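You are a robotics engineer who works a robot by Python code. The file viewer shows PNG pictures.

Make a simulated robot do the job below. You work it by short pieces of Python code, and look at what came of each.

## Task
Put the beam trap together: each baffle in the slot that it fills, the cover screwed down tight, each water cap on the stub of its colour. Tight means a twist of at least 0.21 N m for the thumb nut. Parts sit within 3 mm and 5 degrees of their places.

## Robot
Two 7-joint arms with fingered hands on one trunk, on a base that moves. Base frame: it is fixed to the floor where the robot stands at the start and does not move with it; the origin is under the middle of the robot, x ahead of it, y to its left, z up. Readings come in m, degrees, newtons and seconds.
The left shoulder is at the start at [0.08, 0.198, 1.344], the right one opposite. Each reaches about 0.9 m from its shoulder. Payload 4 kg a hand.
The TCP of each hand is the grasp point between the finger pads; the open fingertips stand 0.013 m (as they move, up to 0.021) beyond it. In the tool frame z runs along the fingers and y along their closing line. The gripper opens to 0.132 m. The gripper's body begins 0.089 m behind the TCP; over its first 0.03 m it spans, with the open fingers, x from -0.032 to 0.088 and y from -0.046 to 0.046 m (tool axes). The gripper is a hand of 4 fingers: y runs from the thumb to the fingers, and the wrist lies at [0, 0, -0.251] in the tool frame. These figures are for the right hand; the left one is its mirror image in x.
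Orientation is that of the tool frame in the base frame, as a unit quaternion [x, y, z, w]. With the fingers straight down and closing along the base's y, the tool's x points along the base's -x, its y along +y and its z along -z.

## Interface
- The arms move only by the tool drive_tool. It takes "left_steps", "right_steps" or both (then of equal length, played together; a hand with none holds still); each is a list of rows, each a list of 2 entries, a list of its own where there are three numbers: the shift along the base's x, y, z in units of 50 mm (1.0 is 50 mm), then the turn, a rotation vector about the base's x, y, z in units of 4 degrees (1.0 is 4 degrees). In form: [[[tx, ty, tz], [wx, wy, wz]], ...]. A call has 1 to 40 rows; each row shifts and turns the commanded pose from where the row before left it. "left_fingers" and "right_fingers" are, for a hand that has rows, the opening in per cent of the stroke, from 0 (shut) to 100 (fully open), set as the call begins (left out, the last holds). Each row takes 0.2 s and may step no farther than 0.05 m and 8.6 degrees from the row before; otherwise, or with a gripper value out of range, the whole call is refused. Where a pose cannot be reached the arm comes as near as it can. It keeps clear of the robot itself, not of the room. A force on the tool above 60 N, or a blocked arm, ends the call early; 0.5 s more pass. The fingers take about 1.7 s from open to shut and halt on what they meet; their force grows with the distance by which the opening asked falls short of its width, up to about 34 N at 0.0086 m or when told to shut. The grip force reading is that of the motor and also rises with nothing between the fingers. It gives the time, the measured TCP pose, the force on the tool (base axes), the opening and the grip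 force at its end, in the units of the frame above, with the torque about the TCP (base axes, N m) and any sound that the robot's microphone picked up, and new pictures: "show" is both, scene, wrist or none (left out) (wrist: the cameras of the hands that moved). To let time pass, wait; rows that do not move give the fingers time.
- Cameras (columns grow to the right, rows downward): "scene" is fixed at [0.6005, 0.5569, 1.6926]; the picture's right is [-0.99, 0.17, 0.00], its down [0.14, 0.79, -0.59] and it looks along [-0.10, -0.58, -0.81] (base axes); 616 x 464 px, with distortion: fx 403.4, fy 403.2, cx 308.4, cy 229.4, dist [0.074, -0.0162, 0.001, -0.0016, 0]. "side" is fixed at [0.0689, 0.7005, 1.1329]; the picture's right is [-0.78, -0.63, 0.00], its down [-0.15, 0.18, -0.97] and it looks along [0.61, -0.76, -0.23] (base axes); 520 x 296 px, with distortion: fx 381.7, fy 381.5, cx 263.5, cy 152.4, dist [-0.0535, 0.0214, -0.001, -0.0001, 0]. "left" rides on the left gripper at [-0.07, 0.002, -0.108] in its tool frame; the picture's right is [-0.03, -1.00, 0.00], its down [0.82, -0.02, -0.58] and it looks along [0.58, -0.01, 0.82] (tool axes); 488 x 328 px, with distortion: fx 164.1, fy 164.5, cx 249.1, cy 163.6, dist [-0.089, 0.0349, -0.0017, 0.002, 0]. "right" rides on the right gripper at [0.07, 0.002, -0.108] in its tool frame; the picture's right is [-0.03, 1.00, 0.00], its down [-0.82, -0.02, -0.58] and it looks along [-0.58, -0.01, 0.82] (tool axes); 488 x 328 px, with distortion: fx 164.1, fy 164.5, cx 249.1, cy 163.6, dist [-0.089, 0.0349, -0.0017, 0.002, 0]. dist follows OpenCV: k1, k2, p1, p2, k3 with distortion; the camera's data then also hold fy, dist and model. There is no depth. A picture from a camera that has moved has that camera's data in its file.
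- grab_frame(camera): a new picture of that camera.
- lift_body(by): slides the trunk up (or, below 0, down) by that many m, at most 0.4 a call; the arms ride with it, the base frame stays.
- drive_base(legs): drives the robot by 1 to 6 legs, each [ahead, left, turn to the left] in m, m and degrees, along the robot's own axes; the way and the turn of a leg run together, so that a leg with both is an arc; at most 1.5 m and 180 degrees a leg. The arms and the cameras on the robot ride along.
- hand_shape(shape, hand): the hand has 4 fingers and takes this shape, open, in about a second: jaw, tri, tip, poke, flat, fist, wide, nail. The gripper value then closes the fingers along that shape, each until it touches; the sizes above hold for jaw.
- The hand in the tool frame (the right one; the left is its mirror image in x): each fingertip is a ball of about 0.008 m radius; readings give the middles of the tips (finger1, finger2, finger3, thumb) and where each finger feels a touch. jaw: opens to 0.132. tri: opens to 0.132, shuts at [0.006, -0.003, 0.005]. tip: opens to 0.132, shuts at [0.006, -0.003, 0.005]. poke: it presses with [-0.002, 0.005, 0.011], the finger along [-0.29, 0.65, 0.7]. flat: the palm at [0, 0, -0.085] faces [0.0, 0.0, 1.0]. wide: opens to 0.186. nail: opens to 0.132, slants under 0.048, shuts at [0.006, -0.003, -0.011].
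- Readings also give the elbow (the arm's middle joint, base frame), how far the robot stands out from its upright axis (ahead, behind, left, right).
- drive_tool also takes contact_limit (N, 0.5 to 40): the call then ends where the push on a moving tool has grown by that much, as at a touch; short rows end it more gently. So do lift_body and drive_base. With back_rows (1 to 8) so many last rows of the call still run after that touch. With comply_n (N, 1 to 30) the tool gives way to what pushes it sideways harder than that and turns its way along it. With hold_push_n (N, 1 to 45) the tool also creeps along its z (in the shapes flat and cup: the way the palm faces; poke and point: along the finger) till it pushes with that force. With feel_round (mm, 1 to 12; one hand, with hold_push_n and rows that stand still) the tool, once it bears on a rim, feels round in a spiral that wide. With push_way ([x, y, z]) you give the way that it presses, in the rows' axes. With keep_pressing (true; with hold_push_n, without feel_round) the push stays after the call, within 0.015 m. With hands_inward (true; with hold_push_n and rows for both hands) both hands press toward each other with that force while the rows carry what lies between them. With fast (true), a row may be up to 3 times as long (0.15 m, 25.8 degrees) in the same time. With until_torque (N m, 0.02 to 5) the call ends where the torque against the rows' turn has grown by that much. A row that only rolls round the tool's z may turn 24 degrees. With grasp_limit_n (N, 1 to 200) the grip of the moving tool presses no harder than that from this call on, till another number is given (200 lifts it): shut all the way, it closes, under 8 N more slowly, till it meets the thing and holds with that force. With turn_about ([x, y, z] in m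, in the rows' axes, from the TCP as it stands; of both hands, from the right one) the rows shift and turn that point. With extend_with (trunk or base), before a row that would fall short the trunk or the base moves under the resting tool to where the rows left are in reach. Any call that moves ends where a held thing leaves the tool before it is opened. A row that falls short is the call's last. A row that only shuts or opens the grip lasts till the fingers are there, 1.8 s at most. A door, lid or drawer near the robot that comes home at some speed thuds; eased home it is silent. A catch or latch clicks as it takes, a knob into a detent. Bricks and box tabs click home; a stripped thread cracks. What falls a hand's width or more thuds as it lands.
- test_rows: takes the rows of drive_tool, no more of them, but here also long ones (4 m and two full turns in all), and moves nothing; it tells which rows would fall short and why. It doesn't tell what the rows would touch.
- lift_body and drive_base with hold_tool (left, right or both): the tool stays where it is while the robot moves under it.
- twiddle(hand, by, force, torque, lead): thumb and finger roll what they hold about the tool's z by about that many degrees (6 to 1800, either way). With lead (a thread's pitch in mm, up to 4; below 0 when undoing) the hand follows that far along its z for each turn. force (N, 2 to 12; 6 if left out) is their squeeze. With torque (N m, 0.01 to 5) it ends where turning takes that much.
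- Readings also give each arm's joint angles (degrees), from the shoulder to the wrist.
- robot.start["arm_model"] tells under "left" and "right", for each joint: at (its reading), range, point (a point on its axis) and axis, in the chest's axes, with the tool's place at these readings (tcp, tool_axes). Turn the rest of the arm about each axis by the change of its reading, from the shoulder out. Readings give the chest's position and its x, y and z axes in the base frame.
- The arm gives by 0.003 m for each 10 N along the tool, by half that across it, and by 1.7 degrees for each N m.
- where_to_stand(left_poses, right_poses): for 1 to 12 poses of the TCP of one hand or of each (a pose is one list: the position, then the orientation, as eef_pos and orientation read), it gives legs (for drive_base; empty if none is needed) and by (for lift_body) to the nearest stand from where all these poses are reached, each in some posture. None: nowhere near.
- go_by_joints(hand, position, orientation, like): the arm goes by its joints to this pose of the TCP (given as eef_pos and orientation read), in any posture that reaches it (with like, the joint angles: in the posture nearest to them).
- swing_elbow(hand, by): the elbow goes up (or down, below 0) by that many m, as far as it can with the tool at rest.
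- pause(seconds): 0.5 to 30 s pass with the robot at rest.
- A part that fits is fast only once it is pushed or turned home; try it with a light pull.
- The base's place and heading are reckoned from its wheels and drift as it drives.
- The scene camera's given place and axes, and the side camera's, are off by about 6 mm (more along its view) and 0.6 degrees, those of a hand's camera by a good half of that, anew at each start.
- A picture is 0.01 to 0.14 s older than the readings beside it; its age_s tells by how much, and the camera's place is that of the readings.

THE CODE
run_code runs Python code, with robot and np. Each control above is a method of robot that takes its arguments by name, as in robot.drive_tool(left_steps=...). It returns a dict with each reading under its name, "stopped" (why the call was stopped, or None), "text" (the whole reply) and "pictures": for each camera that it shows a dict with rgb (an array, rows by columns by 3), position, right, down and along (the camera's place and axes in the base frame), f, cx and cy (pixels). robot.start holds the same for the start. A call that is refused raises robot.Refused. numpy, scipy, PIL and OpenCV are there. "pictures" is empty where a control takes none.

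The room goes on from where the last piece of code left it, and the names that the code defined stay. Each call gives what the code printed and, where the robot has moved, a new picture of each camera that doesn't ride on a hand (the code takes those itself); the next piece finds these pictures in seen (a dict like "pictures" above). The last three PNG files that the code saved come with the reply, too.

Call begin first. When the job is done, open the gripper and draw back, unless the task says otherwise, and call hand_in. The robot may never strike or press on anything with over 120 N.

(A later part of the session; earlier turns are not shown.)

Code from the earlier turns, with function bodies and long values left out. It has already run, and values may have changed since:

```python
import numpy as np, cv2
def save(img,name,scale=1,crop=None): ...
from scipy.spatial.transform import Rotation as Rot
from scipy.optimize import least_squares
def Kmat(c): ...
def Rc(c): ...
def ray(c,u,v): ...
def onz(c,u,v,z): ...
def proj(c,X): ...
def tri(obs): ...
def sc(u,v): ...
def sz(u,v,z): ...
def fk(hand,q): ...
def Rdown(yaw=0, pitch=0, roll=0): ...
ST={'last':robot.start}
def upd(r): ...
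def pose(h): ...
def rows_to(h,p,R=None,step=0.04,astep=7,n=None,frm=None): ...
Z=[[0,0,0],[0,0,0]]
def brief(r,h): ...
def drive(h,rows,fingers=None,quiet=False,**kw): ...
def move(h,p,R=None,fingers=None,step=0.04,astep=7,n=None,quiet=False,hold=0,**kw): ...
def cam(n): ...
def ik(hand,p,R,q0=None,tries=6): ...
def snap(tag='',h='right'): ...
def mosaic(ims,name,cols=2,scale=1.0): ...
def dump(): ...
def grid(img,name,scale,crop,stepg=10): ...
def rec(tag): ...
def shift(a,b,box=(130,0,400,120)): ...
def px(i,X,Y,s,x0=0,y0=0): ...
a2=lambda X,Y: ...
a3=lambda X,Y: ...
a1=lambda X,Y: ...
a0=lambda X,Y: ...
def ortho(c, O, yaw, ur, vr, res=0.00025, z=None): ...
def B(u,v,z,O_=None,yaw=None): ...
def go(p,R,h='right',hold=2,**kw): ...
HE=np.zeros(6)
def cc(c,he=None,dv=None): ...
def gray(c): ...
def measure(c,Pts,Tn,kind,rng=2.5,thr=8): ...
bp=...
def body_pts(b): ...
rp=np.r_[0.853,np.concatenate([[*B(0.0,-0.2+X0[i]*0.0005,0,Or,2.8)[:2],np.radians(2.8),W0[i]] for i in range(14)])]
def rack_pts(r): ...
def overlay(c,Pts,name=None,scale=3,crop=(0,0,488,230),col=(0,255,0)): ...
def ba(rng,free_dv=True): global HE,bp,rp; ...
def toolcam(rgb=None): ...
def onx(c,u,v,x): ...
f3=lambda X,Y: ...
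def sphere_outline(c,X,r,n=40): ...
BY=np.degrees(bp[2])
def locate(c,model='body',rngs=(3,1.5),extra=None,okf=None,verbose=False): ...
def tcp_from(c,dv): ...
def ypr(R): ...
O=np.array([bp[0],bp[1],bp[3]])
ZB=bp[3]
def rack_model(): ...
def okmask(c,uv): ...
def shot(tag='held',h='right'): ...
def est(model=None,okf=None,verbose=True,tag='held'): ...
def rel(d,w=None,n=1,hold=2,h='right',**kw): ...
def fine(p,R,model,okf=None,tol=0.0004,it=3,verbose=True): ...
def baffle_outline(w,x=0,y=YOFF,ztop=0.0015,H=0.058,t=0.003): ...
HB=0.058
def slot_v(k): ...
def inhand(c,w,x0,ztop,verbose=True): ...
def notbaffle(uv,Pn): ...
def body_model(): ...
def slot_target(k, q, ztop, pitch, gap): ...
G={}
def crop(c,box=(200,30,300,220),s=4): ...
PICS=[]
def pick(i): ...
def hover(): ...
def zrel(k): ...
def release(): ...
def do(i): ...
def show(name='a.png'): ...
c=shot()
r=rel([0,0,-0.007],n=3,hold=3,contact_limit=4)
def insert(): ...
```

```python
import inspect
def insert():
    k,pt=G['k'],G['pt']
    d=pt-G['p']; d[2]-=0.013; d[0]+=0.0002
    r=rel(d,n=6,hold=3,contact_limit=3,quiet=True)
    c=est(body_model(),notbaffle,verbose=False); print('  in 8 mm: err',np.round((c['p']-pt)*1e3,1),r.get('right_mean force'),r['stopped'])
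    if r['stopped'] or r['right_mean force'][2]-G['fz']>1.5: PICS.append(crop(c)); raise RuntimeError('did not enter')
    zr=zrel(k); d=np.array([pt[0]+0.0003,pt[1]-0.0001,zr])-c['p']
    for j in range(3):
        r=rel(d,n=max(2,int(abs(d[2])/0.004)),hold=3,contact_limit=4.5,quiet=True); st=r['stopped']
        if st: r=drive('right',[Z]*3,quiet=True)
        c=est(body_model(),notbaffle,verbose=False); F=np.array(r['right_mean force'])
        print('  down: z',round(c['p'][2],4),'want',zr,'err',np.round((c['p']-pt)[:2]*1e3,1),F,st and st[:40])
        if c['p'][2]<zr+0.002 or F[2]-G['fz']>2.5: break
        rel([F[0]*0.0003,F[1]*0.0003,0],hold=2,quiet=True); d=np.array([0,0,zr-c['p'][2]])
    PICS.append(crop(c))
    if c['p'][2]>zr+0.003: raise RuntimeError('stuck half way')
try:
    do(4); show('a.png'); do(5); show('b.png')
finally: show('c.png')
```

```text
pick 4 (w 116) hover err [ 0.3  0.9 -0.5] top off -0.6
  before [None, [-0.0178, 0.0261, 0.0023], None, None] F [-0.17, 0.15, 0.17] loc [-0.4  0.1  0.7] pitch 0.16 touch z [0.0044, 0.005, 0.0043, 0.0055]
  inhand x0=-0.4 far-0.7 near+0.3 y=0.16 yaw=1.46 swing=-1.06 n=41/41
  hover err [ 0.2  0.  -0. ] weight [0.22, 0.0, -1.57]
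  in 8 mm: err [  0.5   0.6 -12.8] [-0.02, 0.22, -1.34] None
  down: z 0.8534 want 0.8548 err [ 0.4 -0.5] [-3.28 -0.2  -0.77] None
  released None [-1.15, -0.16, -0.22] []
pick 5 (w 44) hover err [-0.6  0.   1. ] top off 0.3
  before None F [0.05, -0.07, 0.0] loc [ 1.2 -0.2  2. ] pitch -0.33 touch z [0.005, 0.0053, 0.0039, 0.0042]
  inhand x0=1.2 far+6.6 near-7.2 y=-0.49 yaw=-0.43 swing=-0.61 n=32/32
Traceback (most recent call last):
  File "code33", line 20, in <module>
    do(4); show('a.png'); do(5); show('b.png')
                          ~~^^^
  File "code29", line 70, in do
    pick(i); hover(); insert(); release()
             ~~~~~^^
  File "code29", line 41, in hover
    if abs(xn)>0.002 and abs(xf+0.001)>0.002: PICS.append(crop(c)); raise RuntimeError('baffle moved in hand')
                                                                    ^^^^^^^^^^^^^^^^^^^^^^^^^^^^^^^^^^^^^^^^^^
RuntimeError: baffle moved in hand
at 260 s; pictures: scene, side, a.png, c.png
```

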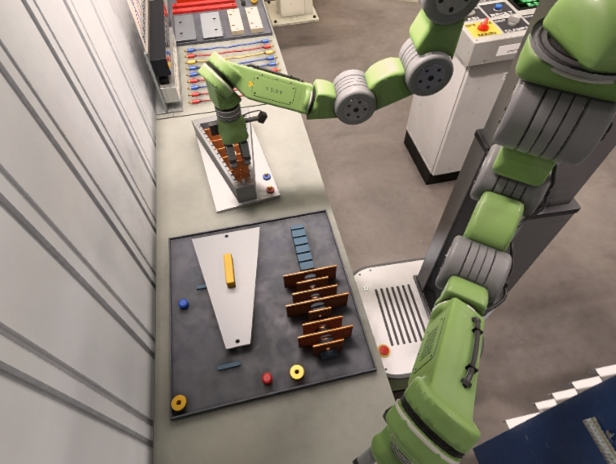

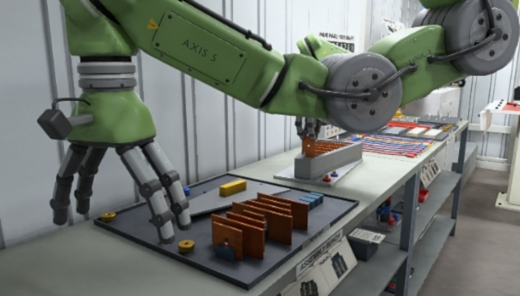

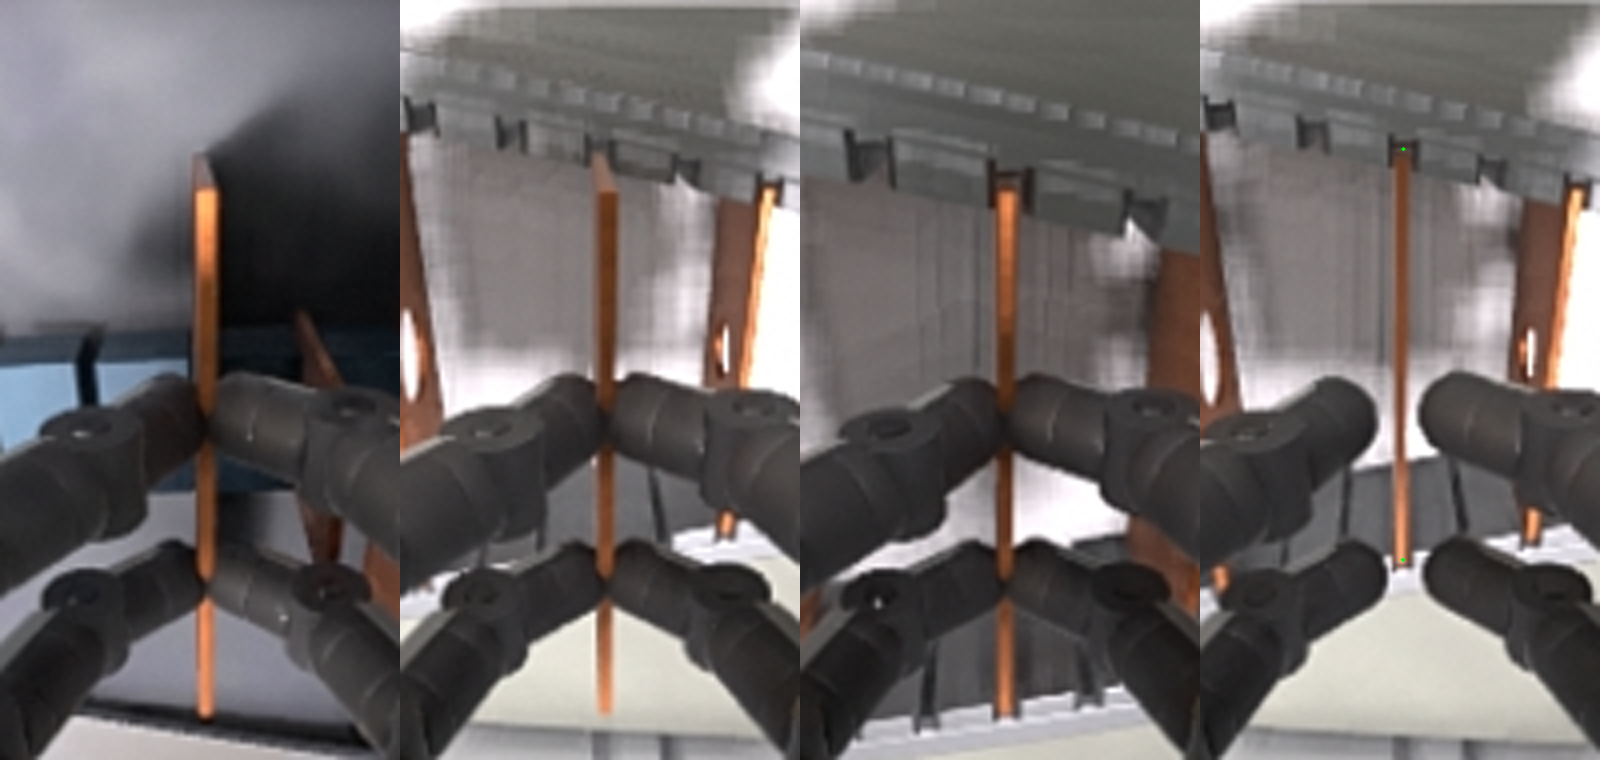

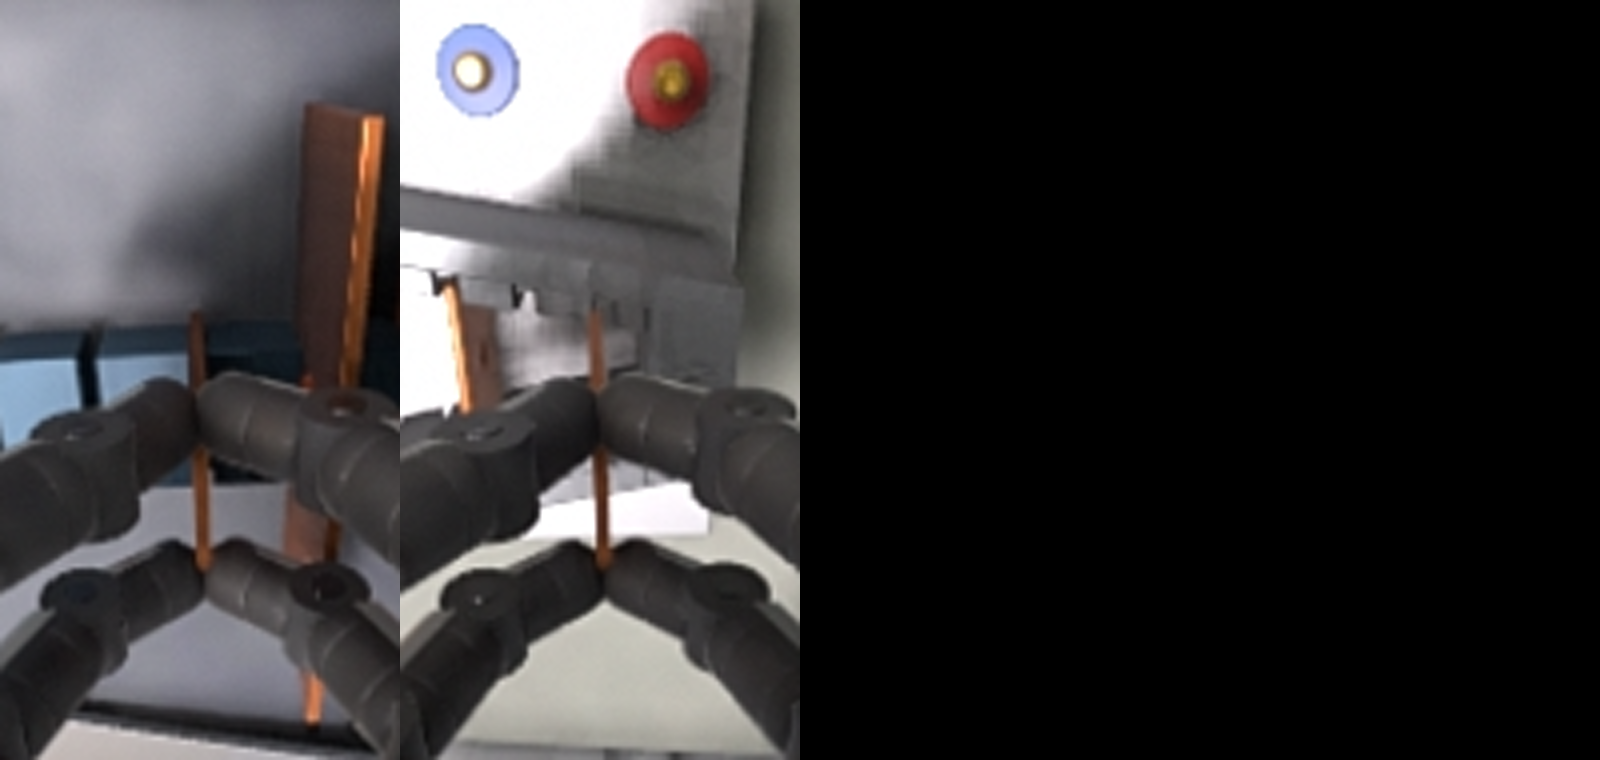

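```python
def hover(far=True):
    k,w,loc,pit=G['k'],G['w'],G['loc'],G['pit']
    if far:
        r=go(B(0,slot_v(k),0.952),Rdown(BY),hold=0,quiet=True)
        if r['stopped']: brief(r,'right'); raise RuntimeError('lost')
    pt,Rt=slot_target(k,[loc[0],0,0,0],loc[2],pit,0.005)
    r=go(pt,Rt,step=0.012,hold=3,quiet=True)
    c=shot(); q,xf,xn=inhand(c,w,loc[0],loc[2])
    if w>0.056 and abs(xn)>0.002 and abs(xf+0.001)>0.002: PICS.append(crop(c)); raise RuntimeError('baffle moved in hand')
    q[3]*=0.7
    pt,Rt=slot_target(k,q,loc[2],pit,0.005); pt=pt+[0.0001,0,0]
    c=fine(pt,Rt,body_model(),notbaffle,verbose=False); PICS.append(crop(c))
    print('  hover err',np.round((pt-c['p'])*1e3,1),'weight',r['right_mean force'])
    G.update(pt=pt,Rt=Rt,p=c['p'],fz=r['right_mean force'][2])
try:
    hover(False); insert(); release(); show('a.png'); do(6); show('b.png')
finally: show('c.png')
```

```text
inhand x0=1.2 far+6.6 near-7.2 y=-0.50 yaw=-0.42 swing=-0.69 n=32/32
  hover err [ 0.8 -0.4  0.1] weight [0.13, -0.07, -0.93]
  in 8 mm: err [ 0.5 -0.3 -7.6] None stopped in row 6 (right hand): the force on the tool changed by as much as was asked; the commanded pose now lies on the row's line, as far along as the tool got
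Traceback (most recent call last):
  File "code34", line 17, in <module>
    hover(False); insert(); release(); show('a.png'); do(6); show('b.png')
                  ~~~~~~^^
  File "code33", line 8, in insert
    if r['stopped'] or r['right_mean force'][2]-G['fz']>1.5: PICS.append(crop(c)); raise RuntimeError('did not enter')
                                                                                   ^^^^^^^^^^^^^^^^^^^^^^^^^^^^^^^^^^^
RuntimeError: did not enter
at 266 s; pictures: scene, side, c.png
```

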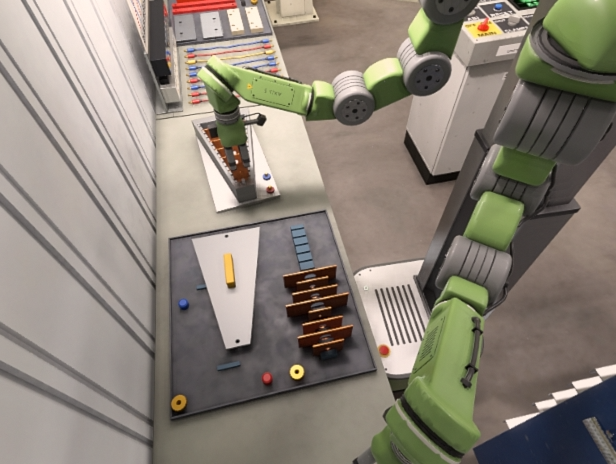

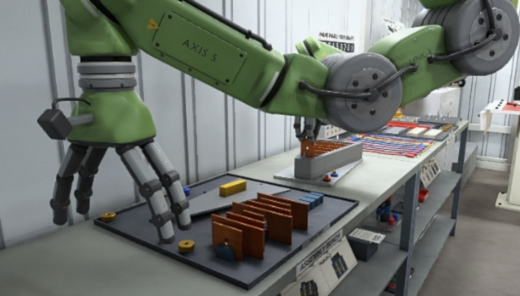

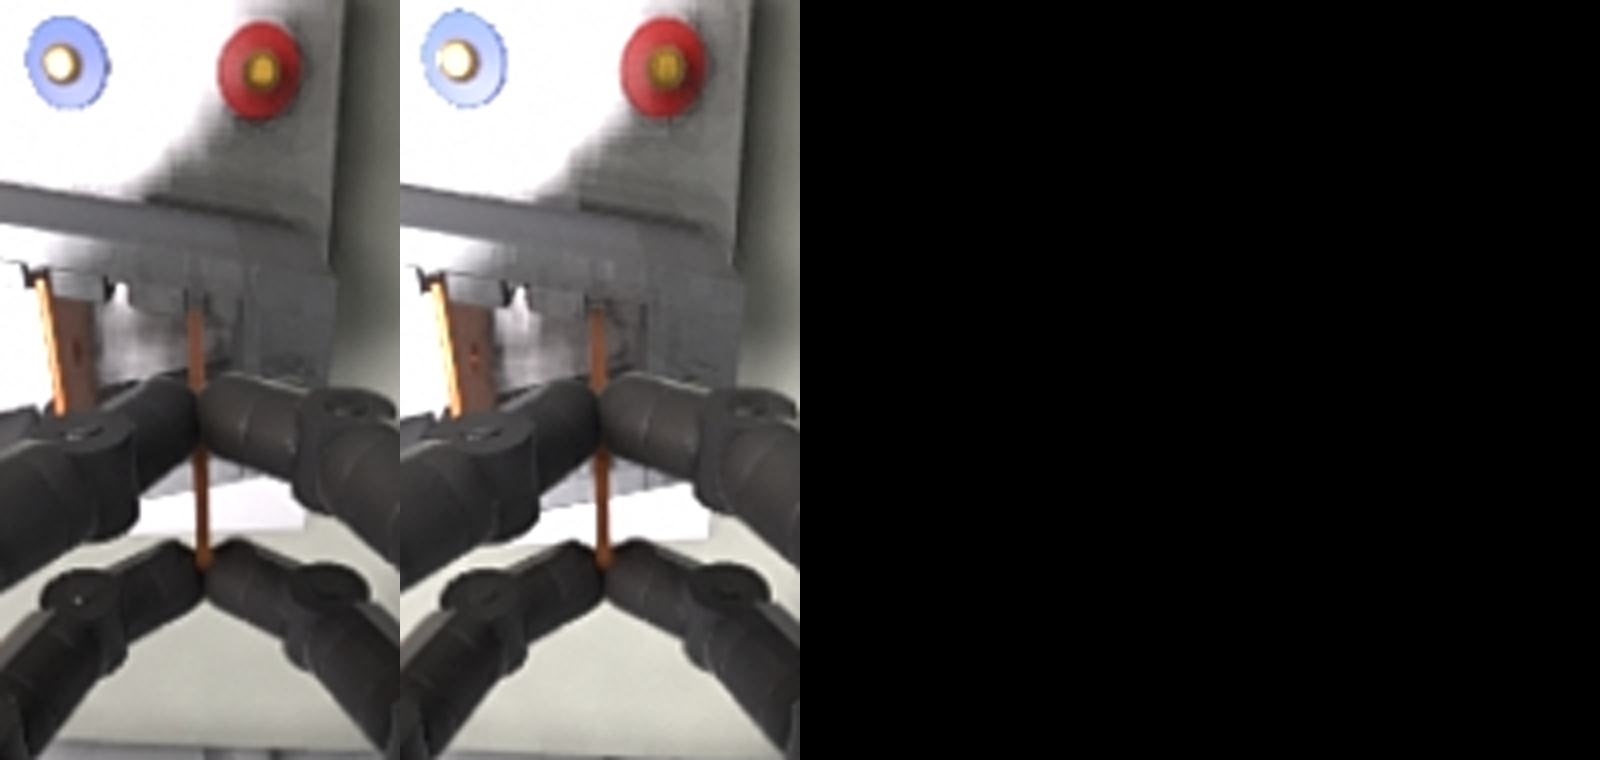

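```python
r=ST['last']; print(r['right_wrist_force'],r['right_moment'])
r=drive('right',[Z]*5); print(r['right_mean force'])
c=est(body_model(),notbaffle); c1=cc(c,HE,c['dv']); print(c['p']-G['pt'],ypr(c['R']),ypr(G['Rt']),G['loc'],np.degrees(G['pit']))
loc=G['loc']; corners=c['p']+c['R'].apply([[loc[0]+0.022-G['pit']*HB,-0.001,loc[2]+HB],[loc[0]-0.022-G['pit']*HB,-0.001,loc[2]+HB]])
print((corners-O)@Rot.from_euler('z',bp[2]).as_matrix(),slot_v(0))
mosaic([overlay(c1,np.zeros((1,3))+5,None,12,(225,85,275,160)),overlay(c1,np.vstack([corners,B(-0.025,slot_v(0),ZB),B(0.025,slot_v(0),ZB)]),None,12,(225,85,275,160))],'a.png')
```

```text
[-1.9, 0.4, -0.4] [0.02, 0.07, 0.02]
t=266.7 right p=[ 0.6741 -0.267   0.9124] ypr=[9.3 0.  0.3] F=[-1.2, 0.5, -0.9] M=[0.03, 0.08, 0.02] gap=0.0006 gf=19.6 stop=None
[-1.26, 0.46, -0.61]
locate n 35 med 0.17 dv mm [-0.11 -0.84  0.82] deg [-0.05 -0.01  0.01]
[ 0.0005 -0.0003 -0.0075] [9.33 0.1  0.44] [9.09 0.33 0.48] [ 0.0012 -0.0002  0.002 ] -0.3296560271222841
[[-0.0217 -0.0348 -0.0026]
 [ 0.0223 -0.035  -0.0025]] -0.03443058373907071
at 267 s; pictures: scene, side, a.png
```

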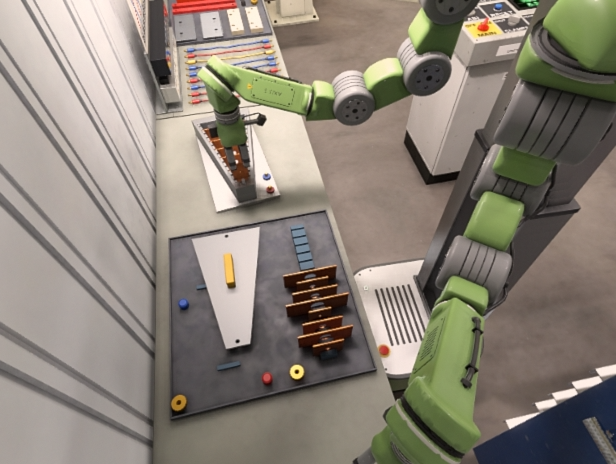

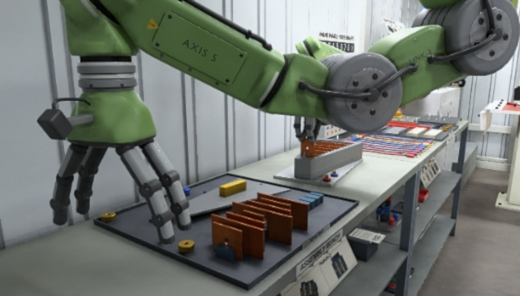

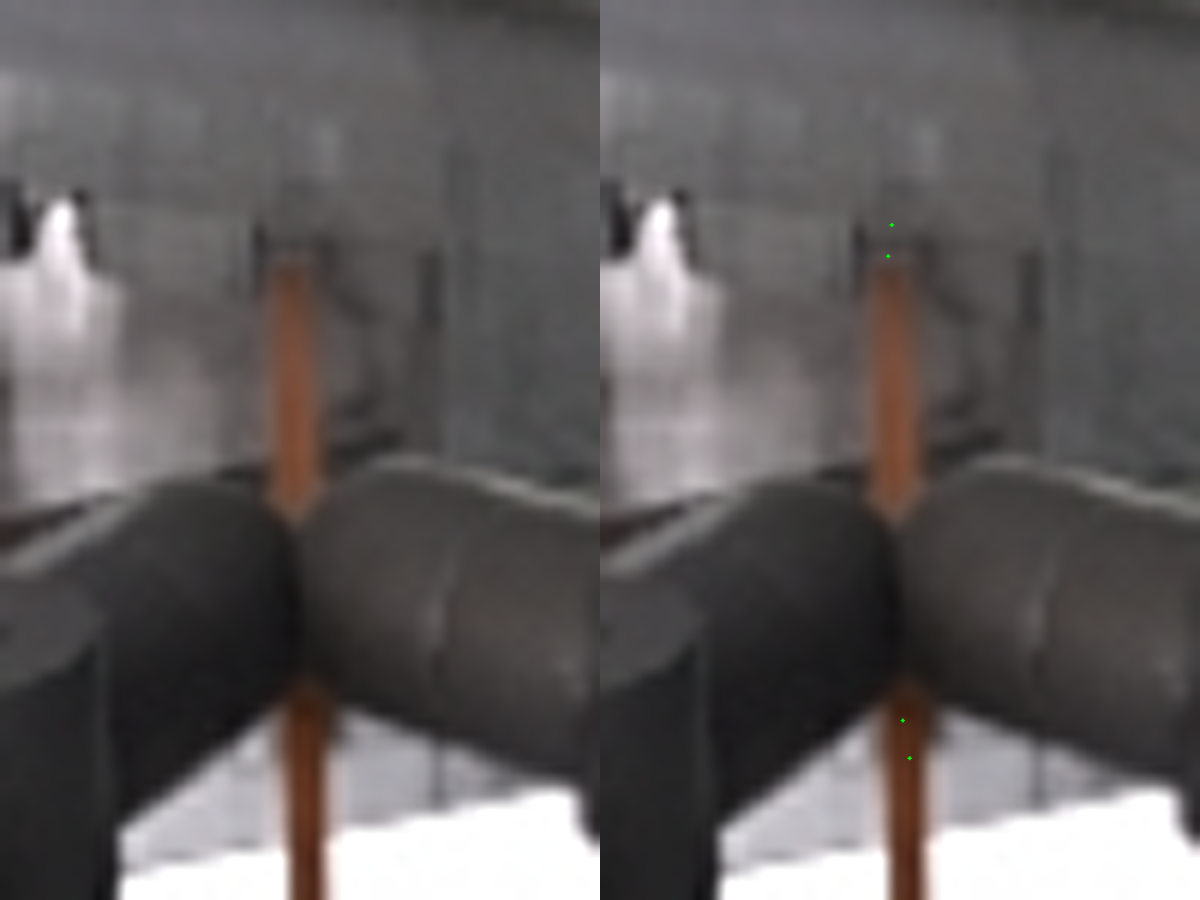

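```python
def insert(first=True):
    k,pt=G['k'],G['pt']; zr=zrel(k)
    z1=pt[2]-0.013
    d=pt-G['p']; d[2]-=0.013
    for j in range(5):
        if first or j:
            r=rel(d,n=max(2,int(abs(d[2])/0.002)),hold=3,contact_limit=3,quiet=True); st=r['stopped']
        else: st='again'
        if st: r=drive('right',[Z]*4,quiet=True)
        c=est(body_model(),notbaffle,verbose=False); F=np.array(r['right_mean force'])
        print('  entry: err',np.round((c['p']-pt)*1e3,1),F,st and st[:20])
        if c['p'][2]<z1+0.002 and F[2]-G['fz']<1.5: break
        if F[2]-G['fz']>1.5 and np.hypot(F[0],F[1])<0.7 or j==4: PICS.append(crop(c)); raise RuntimeError('did not enter')
        rel(np.r_[np.clip(F[:2]*0.0006,-0.001,0.001),0],hold=2,quiet=True); d=np.array([0,0,z1-c['p'][2]])
    d=np.array([F[0]*0.0003+0.0002,F[1]*0.0003,zr-c['p'][2]])
    for j in range(4):
        r=rel(d,n=max(2,int(abs(d[2])/0.004)),hold=3,contact_limit=4.5,quiet=True); st=r['stopped']
        if st: r=drive('right',[Z]*3,quiet=True)
        c=est(body_model(),notbaffle,verbose=False); F=np.array(r['right_mean force'])
        print('  down: z',round(c['p'][2],4),'want',zr,'err',np.round((c['p']-pt)[:2]*1e3,1),F,st and st[:20])
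        if c['p'][2]<zr+0.002 or F[2]-G['fz']>2.5: break
        rel([F[0]*0.0003,F[1]*0.0003,0],hold=2,quiet=True); d=np.array([0,0,zr-c['p'][2]])
    PICS.append(crop(c))
    if c['p'][2]>zr+0.003: raise RuntimeError('stuck half way')
try:
    insert(False); release(); show('a.png'); do(6); show('b.png')
finally: show('c.png')
```

```text
entry: err [ 0.5 -0.3 -7.5] [-1.3   0.13 -0.59] again
  entry: err [ -0.2  -0.5 -12.8] [-0.04  0.6  -1.11] None
  down: z 0.8702 want 0.8695 err [-0.5  0.6] [ 0.19 -0.08 -0.67] None
  released None [0.1, -0.13, -0.44] []
pick 6 (w 132) hover err [ 0.2  0.6 -0.8] top off -0.8
  before [None, [-0.0177, 0.0262, 0.0021], None, None] F [-0.02, -0.18, 0.18] loc [1.6 0.2 2.4] pitch 0.05 touch z [0.0049, 0.0045, 0.0053, 0.0035]
  inhand x0=1.6 far-2.8 near-1.2 y=-0.29 yaw=0.19 swing=0.00 n=28/28
  hover err [ 0.  -0.1 -0. ] weight [0.1, 0.0, -1.93]
  entry: err [  0.2   0.7 -12.6] [-0.29 -0.43 -2.08] None
  down: z 0.8632 want 0.8637 err [-0.8  0.3] [-0.35 -0.29 -1.93] None
  released None [0.11, 0.12, -0.7] []
at 303 s; pictures: scene, side, a.png, b.png
```

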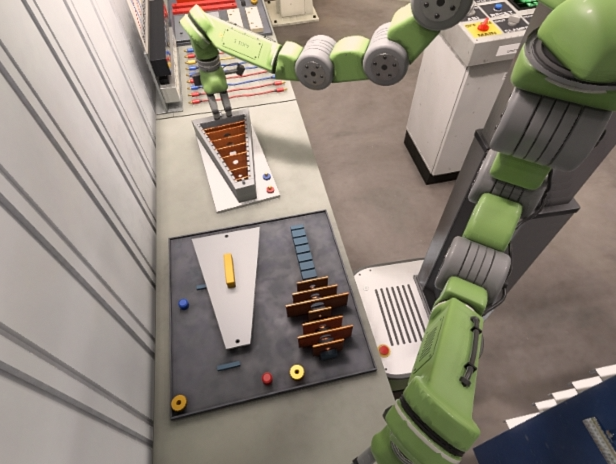

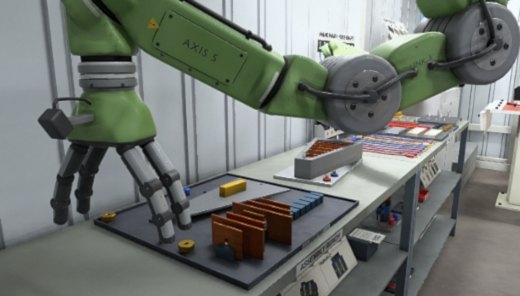

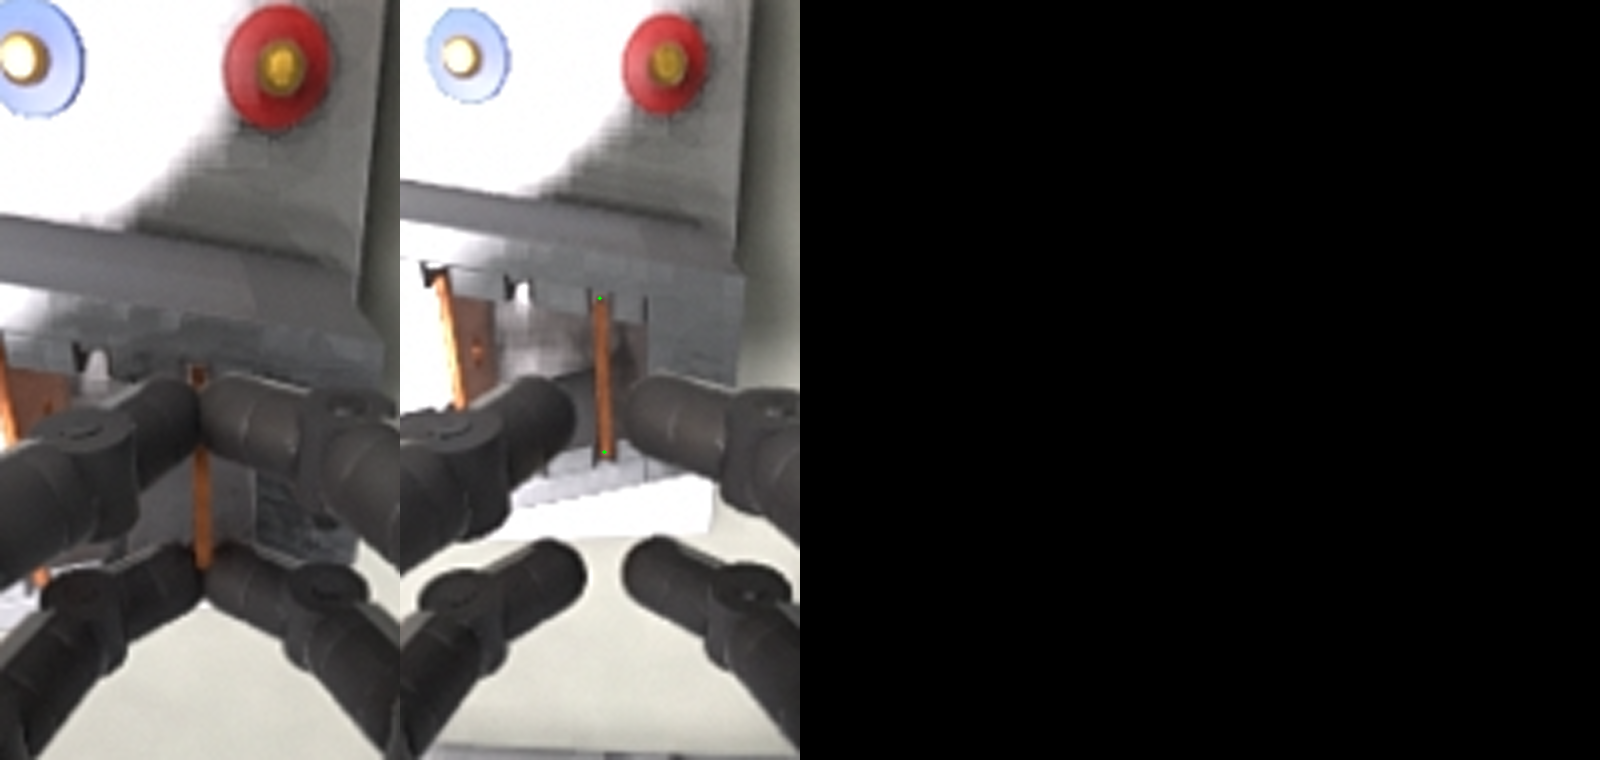

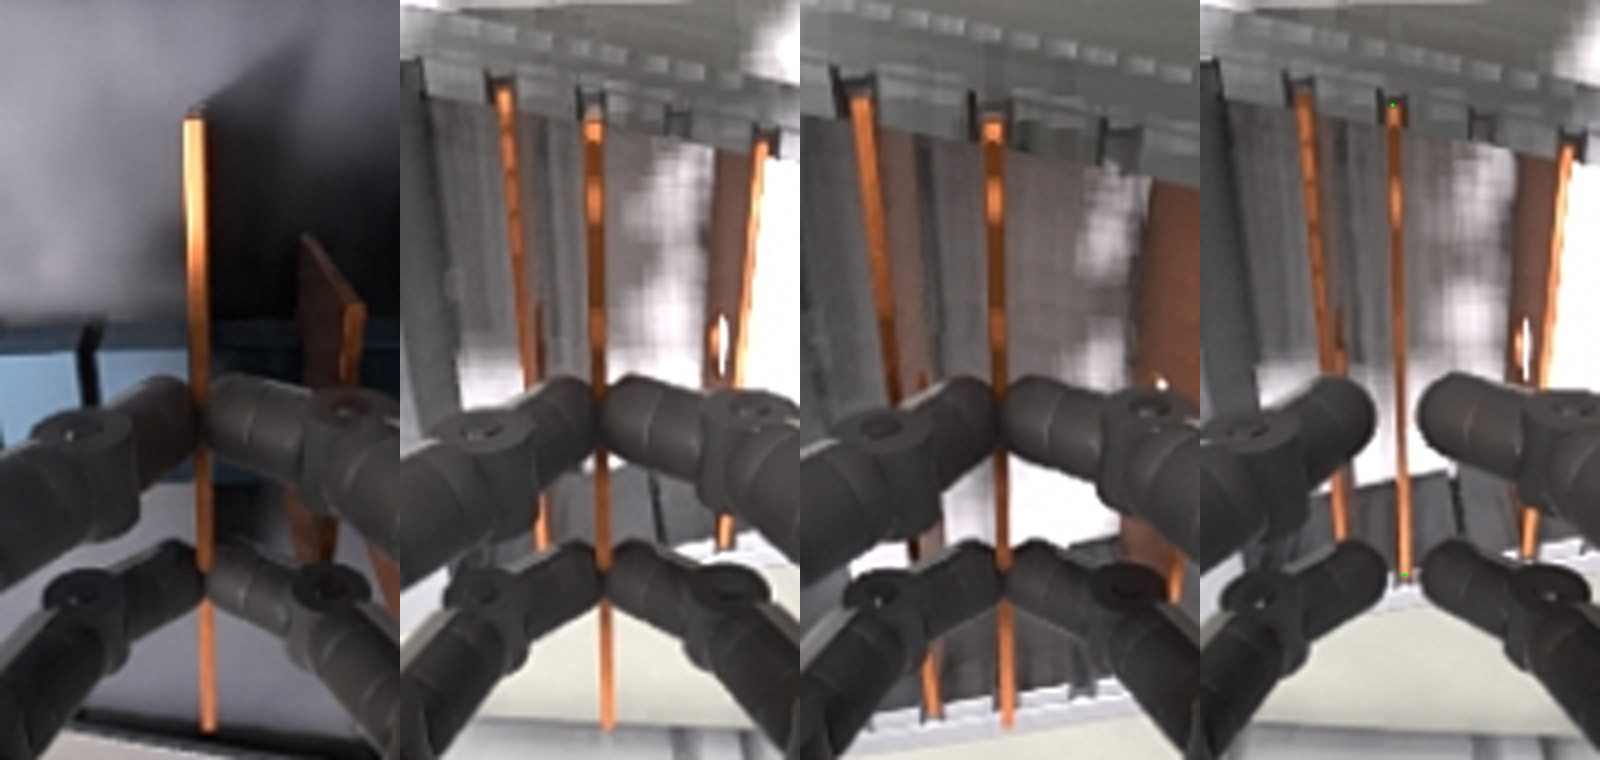

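```python
try:
    do(7); show('a.png'); do(8); show('b.png')
finally: show('c.png')
```

```text
pick 7 (w 76) hover err [ 0.1  0.4 -0.6] top off -1.2
  before [[0.0176, 0.027, 0.0008], [-0.0182, 0.0276, 0.0009], None, None] F [0.03, -0.2, 0.52] loc [ 0.7  0.5 -0.3] pitch -0.18 touch z [0.0042, 0.0054, 0.0041, 0.004]
  inhand x0=0.7 far-0.9 near-0.4 y=-0.30 yaw=0.51 swing=-0.24 n=35/35
  hover err [-0.5 -0.5 -0.7] weight [0.27, -0.02, -1.53]
  entry: err [ -0.7  -0.3 -13.7] [ 0.56  0.52 -1.25] None
  down: z 0.8632 want 0.8637 err [-0.1 -0.7] [-0.48  1.36 -0.67] None
  released None [-0.02, 0.5, -0.22] []
pick 8 (w 108) hover err [-0.1 -0.1  0.1] top off -0.6
  before None F [-0.17, 0.13, 0.15] loc [-0.2  2.9  1.6] pitch 0.07 touch z [0.0053, 0.0048, 0.0056, 0.0035]
  inhand x0=-0.2 far-2.0 near-0.3 y=0.24 yaw=-0.01 swing=0.18 n=40/40
  hover err [ 0.6  0.7 -0.3] weight [-0.01, 0.22, -1.51]
  entry: err [  0.4   0.8 -12.6] [ 0.07 -0.3  -1.83] None
  down: z 0.8645 want 0.8637 err [ 0.8 -0.2] [-0.01 -0.05 -1.73] None
  released None [-0.02, 0.19, -0.71] []
at 361 s; pictures: scene, side, a.png, b.png
```

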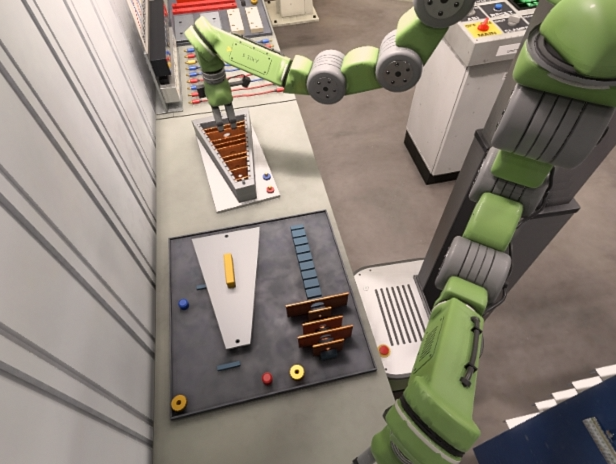

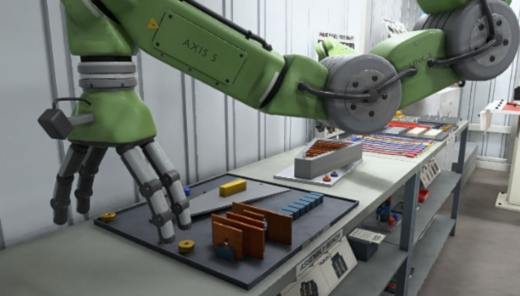

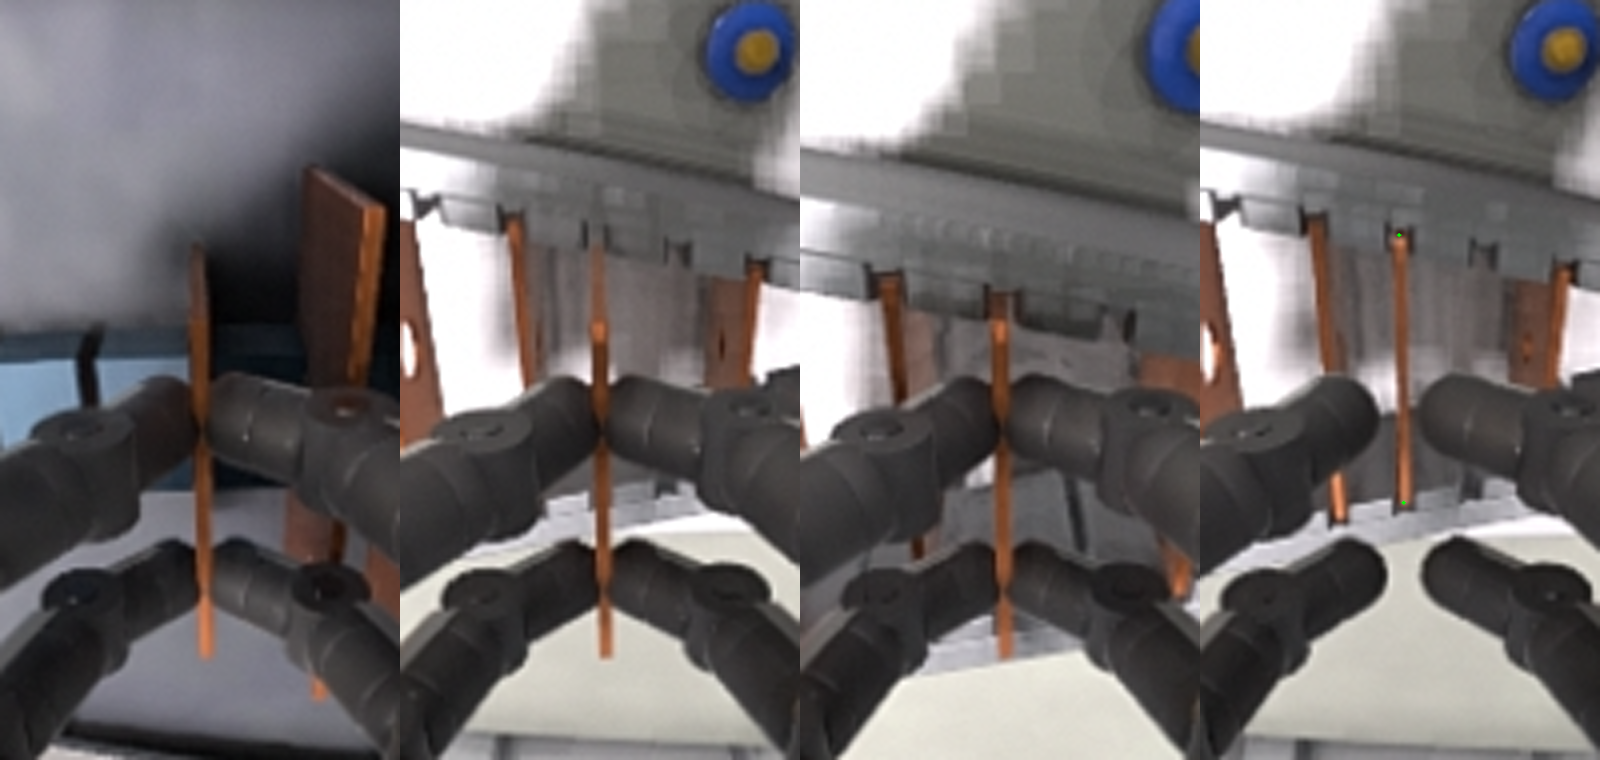

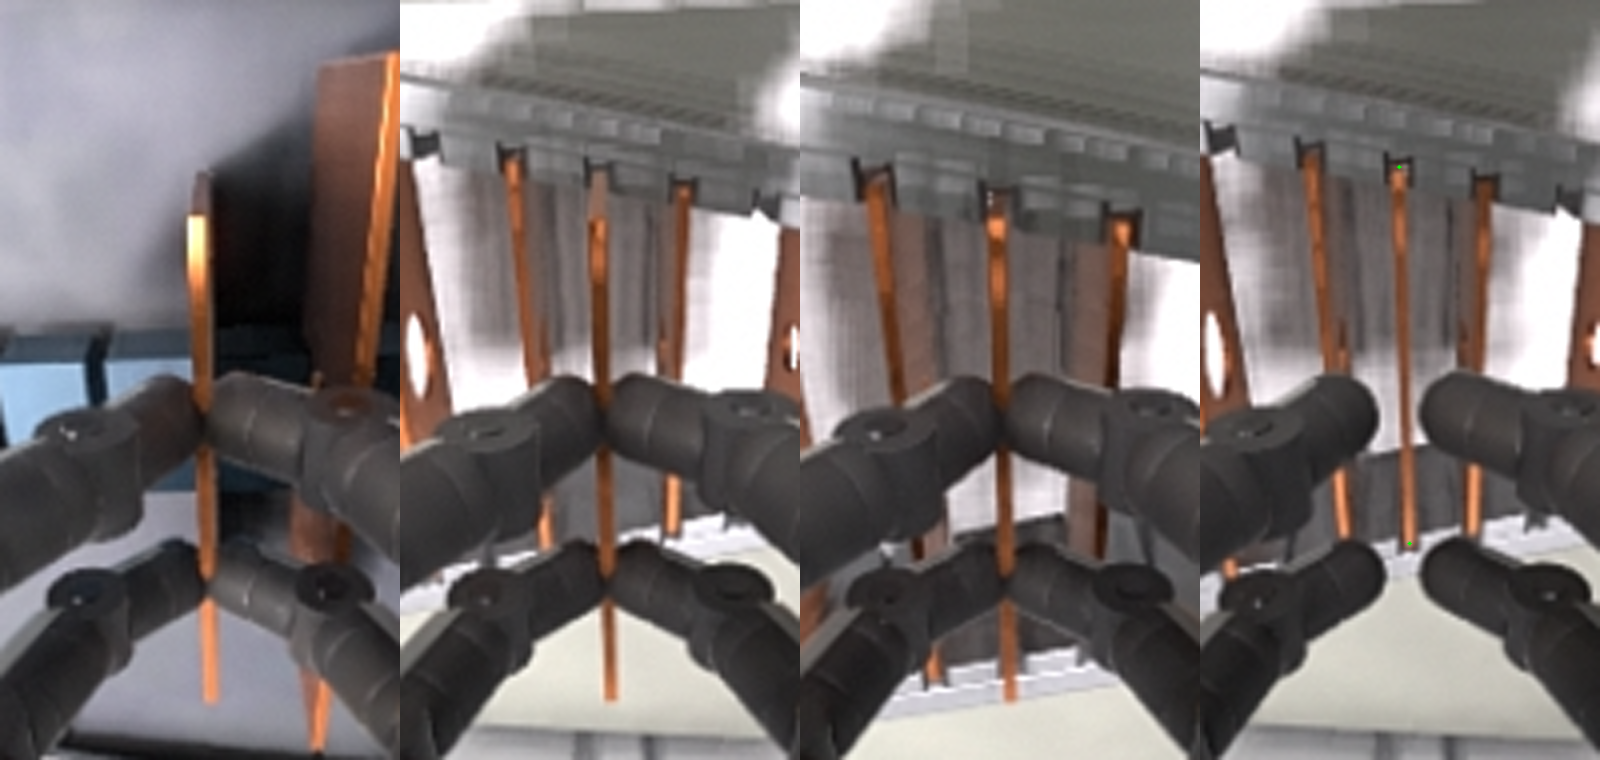

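```python
def locate(c,model='body',rngs=(3,1.5),extra=None,okf=None,verbose=False):
    gray(c); dv=np.zeros(6); Pn,T,K=(body_pts(bp) if model=='body' else rack_pts(rp)) if isinstance(model,str) else model
    sig=np.array([7e-4,7e-4,3.5e-4]+[np.radians(.07)]*3)
    for rng in rngs:
        c1=cc(c,HE,dv); ok,m,n=measure(c1,Pn,T,K,rng)
        if okf is not None: ok&=okf(proj(c1,Pn),Pn)
        if ok.sum()<3: return dv,0,0
        def f(x,raw=False):
            e=((proj(cc(c,HE,x),Pn[ok])-m[ok])*n[ok]).sum(1)
            if raw: return e
            return np.r_[np.sign(e)*np.sqrt(np.log1p((e/.4)**2))*0.6,x/sig]
        s=least_squares(f,dv,x_scale=1e-3); dv=s.x
    e=f(dv,True)
    if verbose: print('locate n',ok.sum(),'med',np.round(np.median(np.abs(e)),2),'dv mm',np.round(dv[:3]*1e3,2),'deg',np.round(np.degrees(dv[3:]),2))
    return dv,ok.sum(),np.median(np.abs(e))
try:
    do(9); show('a.png'); do(10); show('b.png')
finally: show('c.png')
```

```text
pick 9 (w 148) hover err [-1.  -0.  -0.7] top off -0.2
  before [[0.0184, 0.0274, 0.0019], None, None, None] F [0.19, -0.12, -0.02] loc [-0.3  0.1  1.8] pitch 0.16 touch z [0.0051, 0.0041, 0.0053, 0.0039]
  inhand x0=-0.3 far-3.3 near+0.2 y=-0.37 yaw=0.17 swing=0.00 n=31/31
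  hover err [-0.3 -0.5 -0.3] weight [0.01, -0.1, -2.09]
  entry: err [ -0.8   0.5 -13.8] [ 0.18 -0.07 -2.42] None
  down: z 0.87 want 0.8695 err [-0.3 -0.9] [ 0.22 -0.16 -2.21] None
  released None [0.0, -0.1, -0.62] []
pick 10 (w 52) hover err [-0.7 -0.2 -0.4] top off -0.8
  before None F [0.0, 0.2, 0.22] loc [0.8 2.7 2.1] pitch 0.29 touch z [0.0048, 0.0057, 0.004, 0.0046]
  inhand x0=0.8 far-2.9 near-0.4 y=-0.06 yaw=0.10 swing=-0.04 n=28/29
  hover err [0.1 0.6 0.5] weight [0.15, 0.12, -0.74]
  entry: err [ -0.5  -0.5 -12.9] [-0.29  0.19 -0.94] None
  down: z 0.8687 want 0.8695 err [-0.2  0.9] [-2.45 -0.2  -0.27] None
  released None [-0.16, -0.24, -0.18] []
at 420 s; pictures: scene, side, a.png, b.png
```

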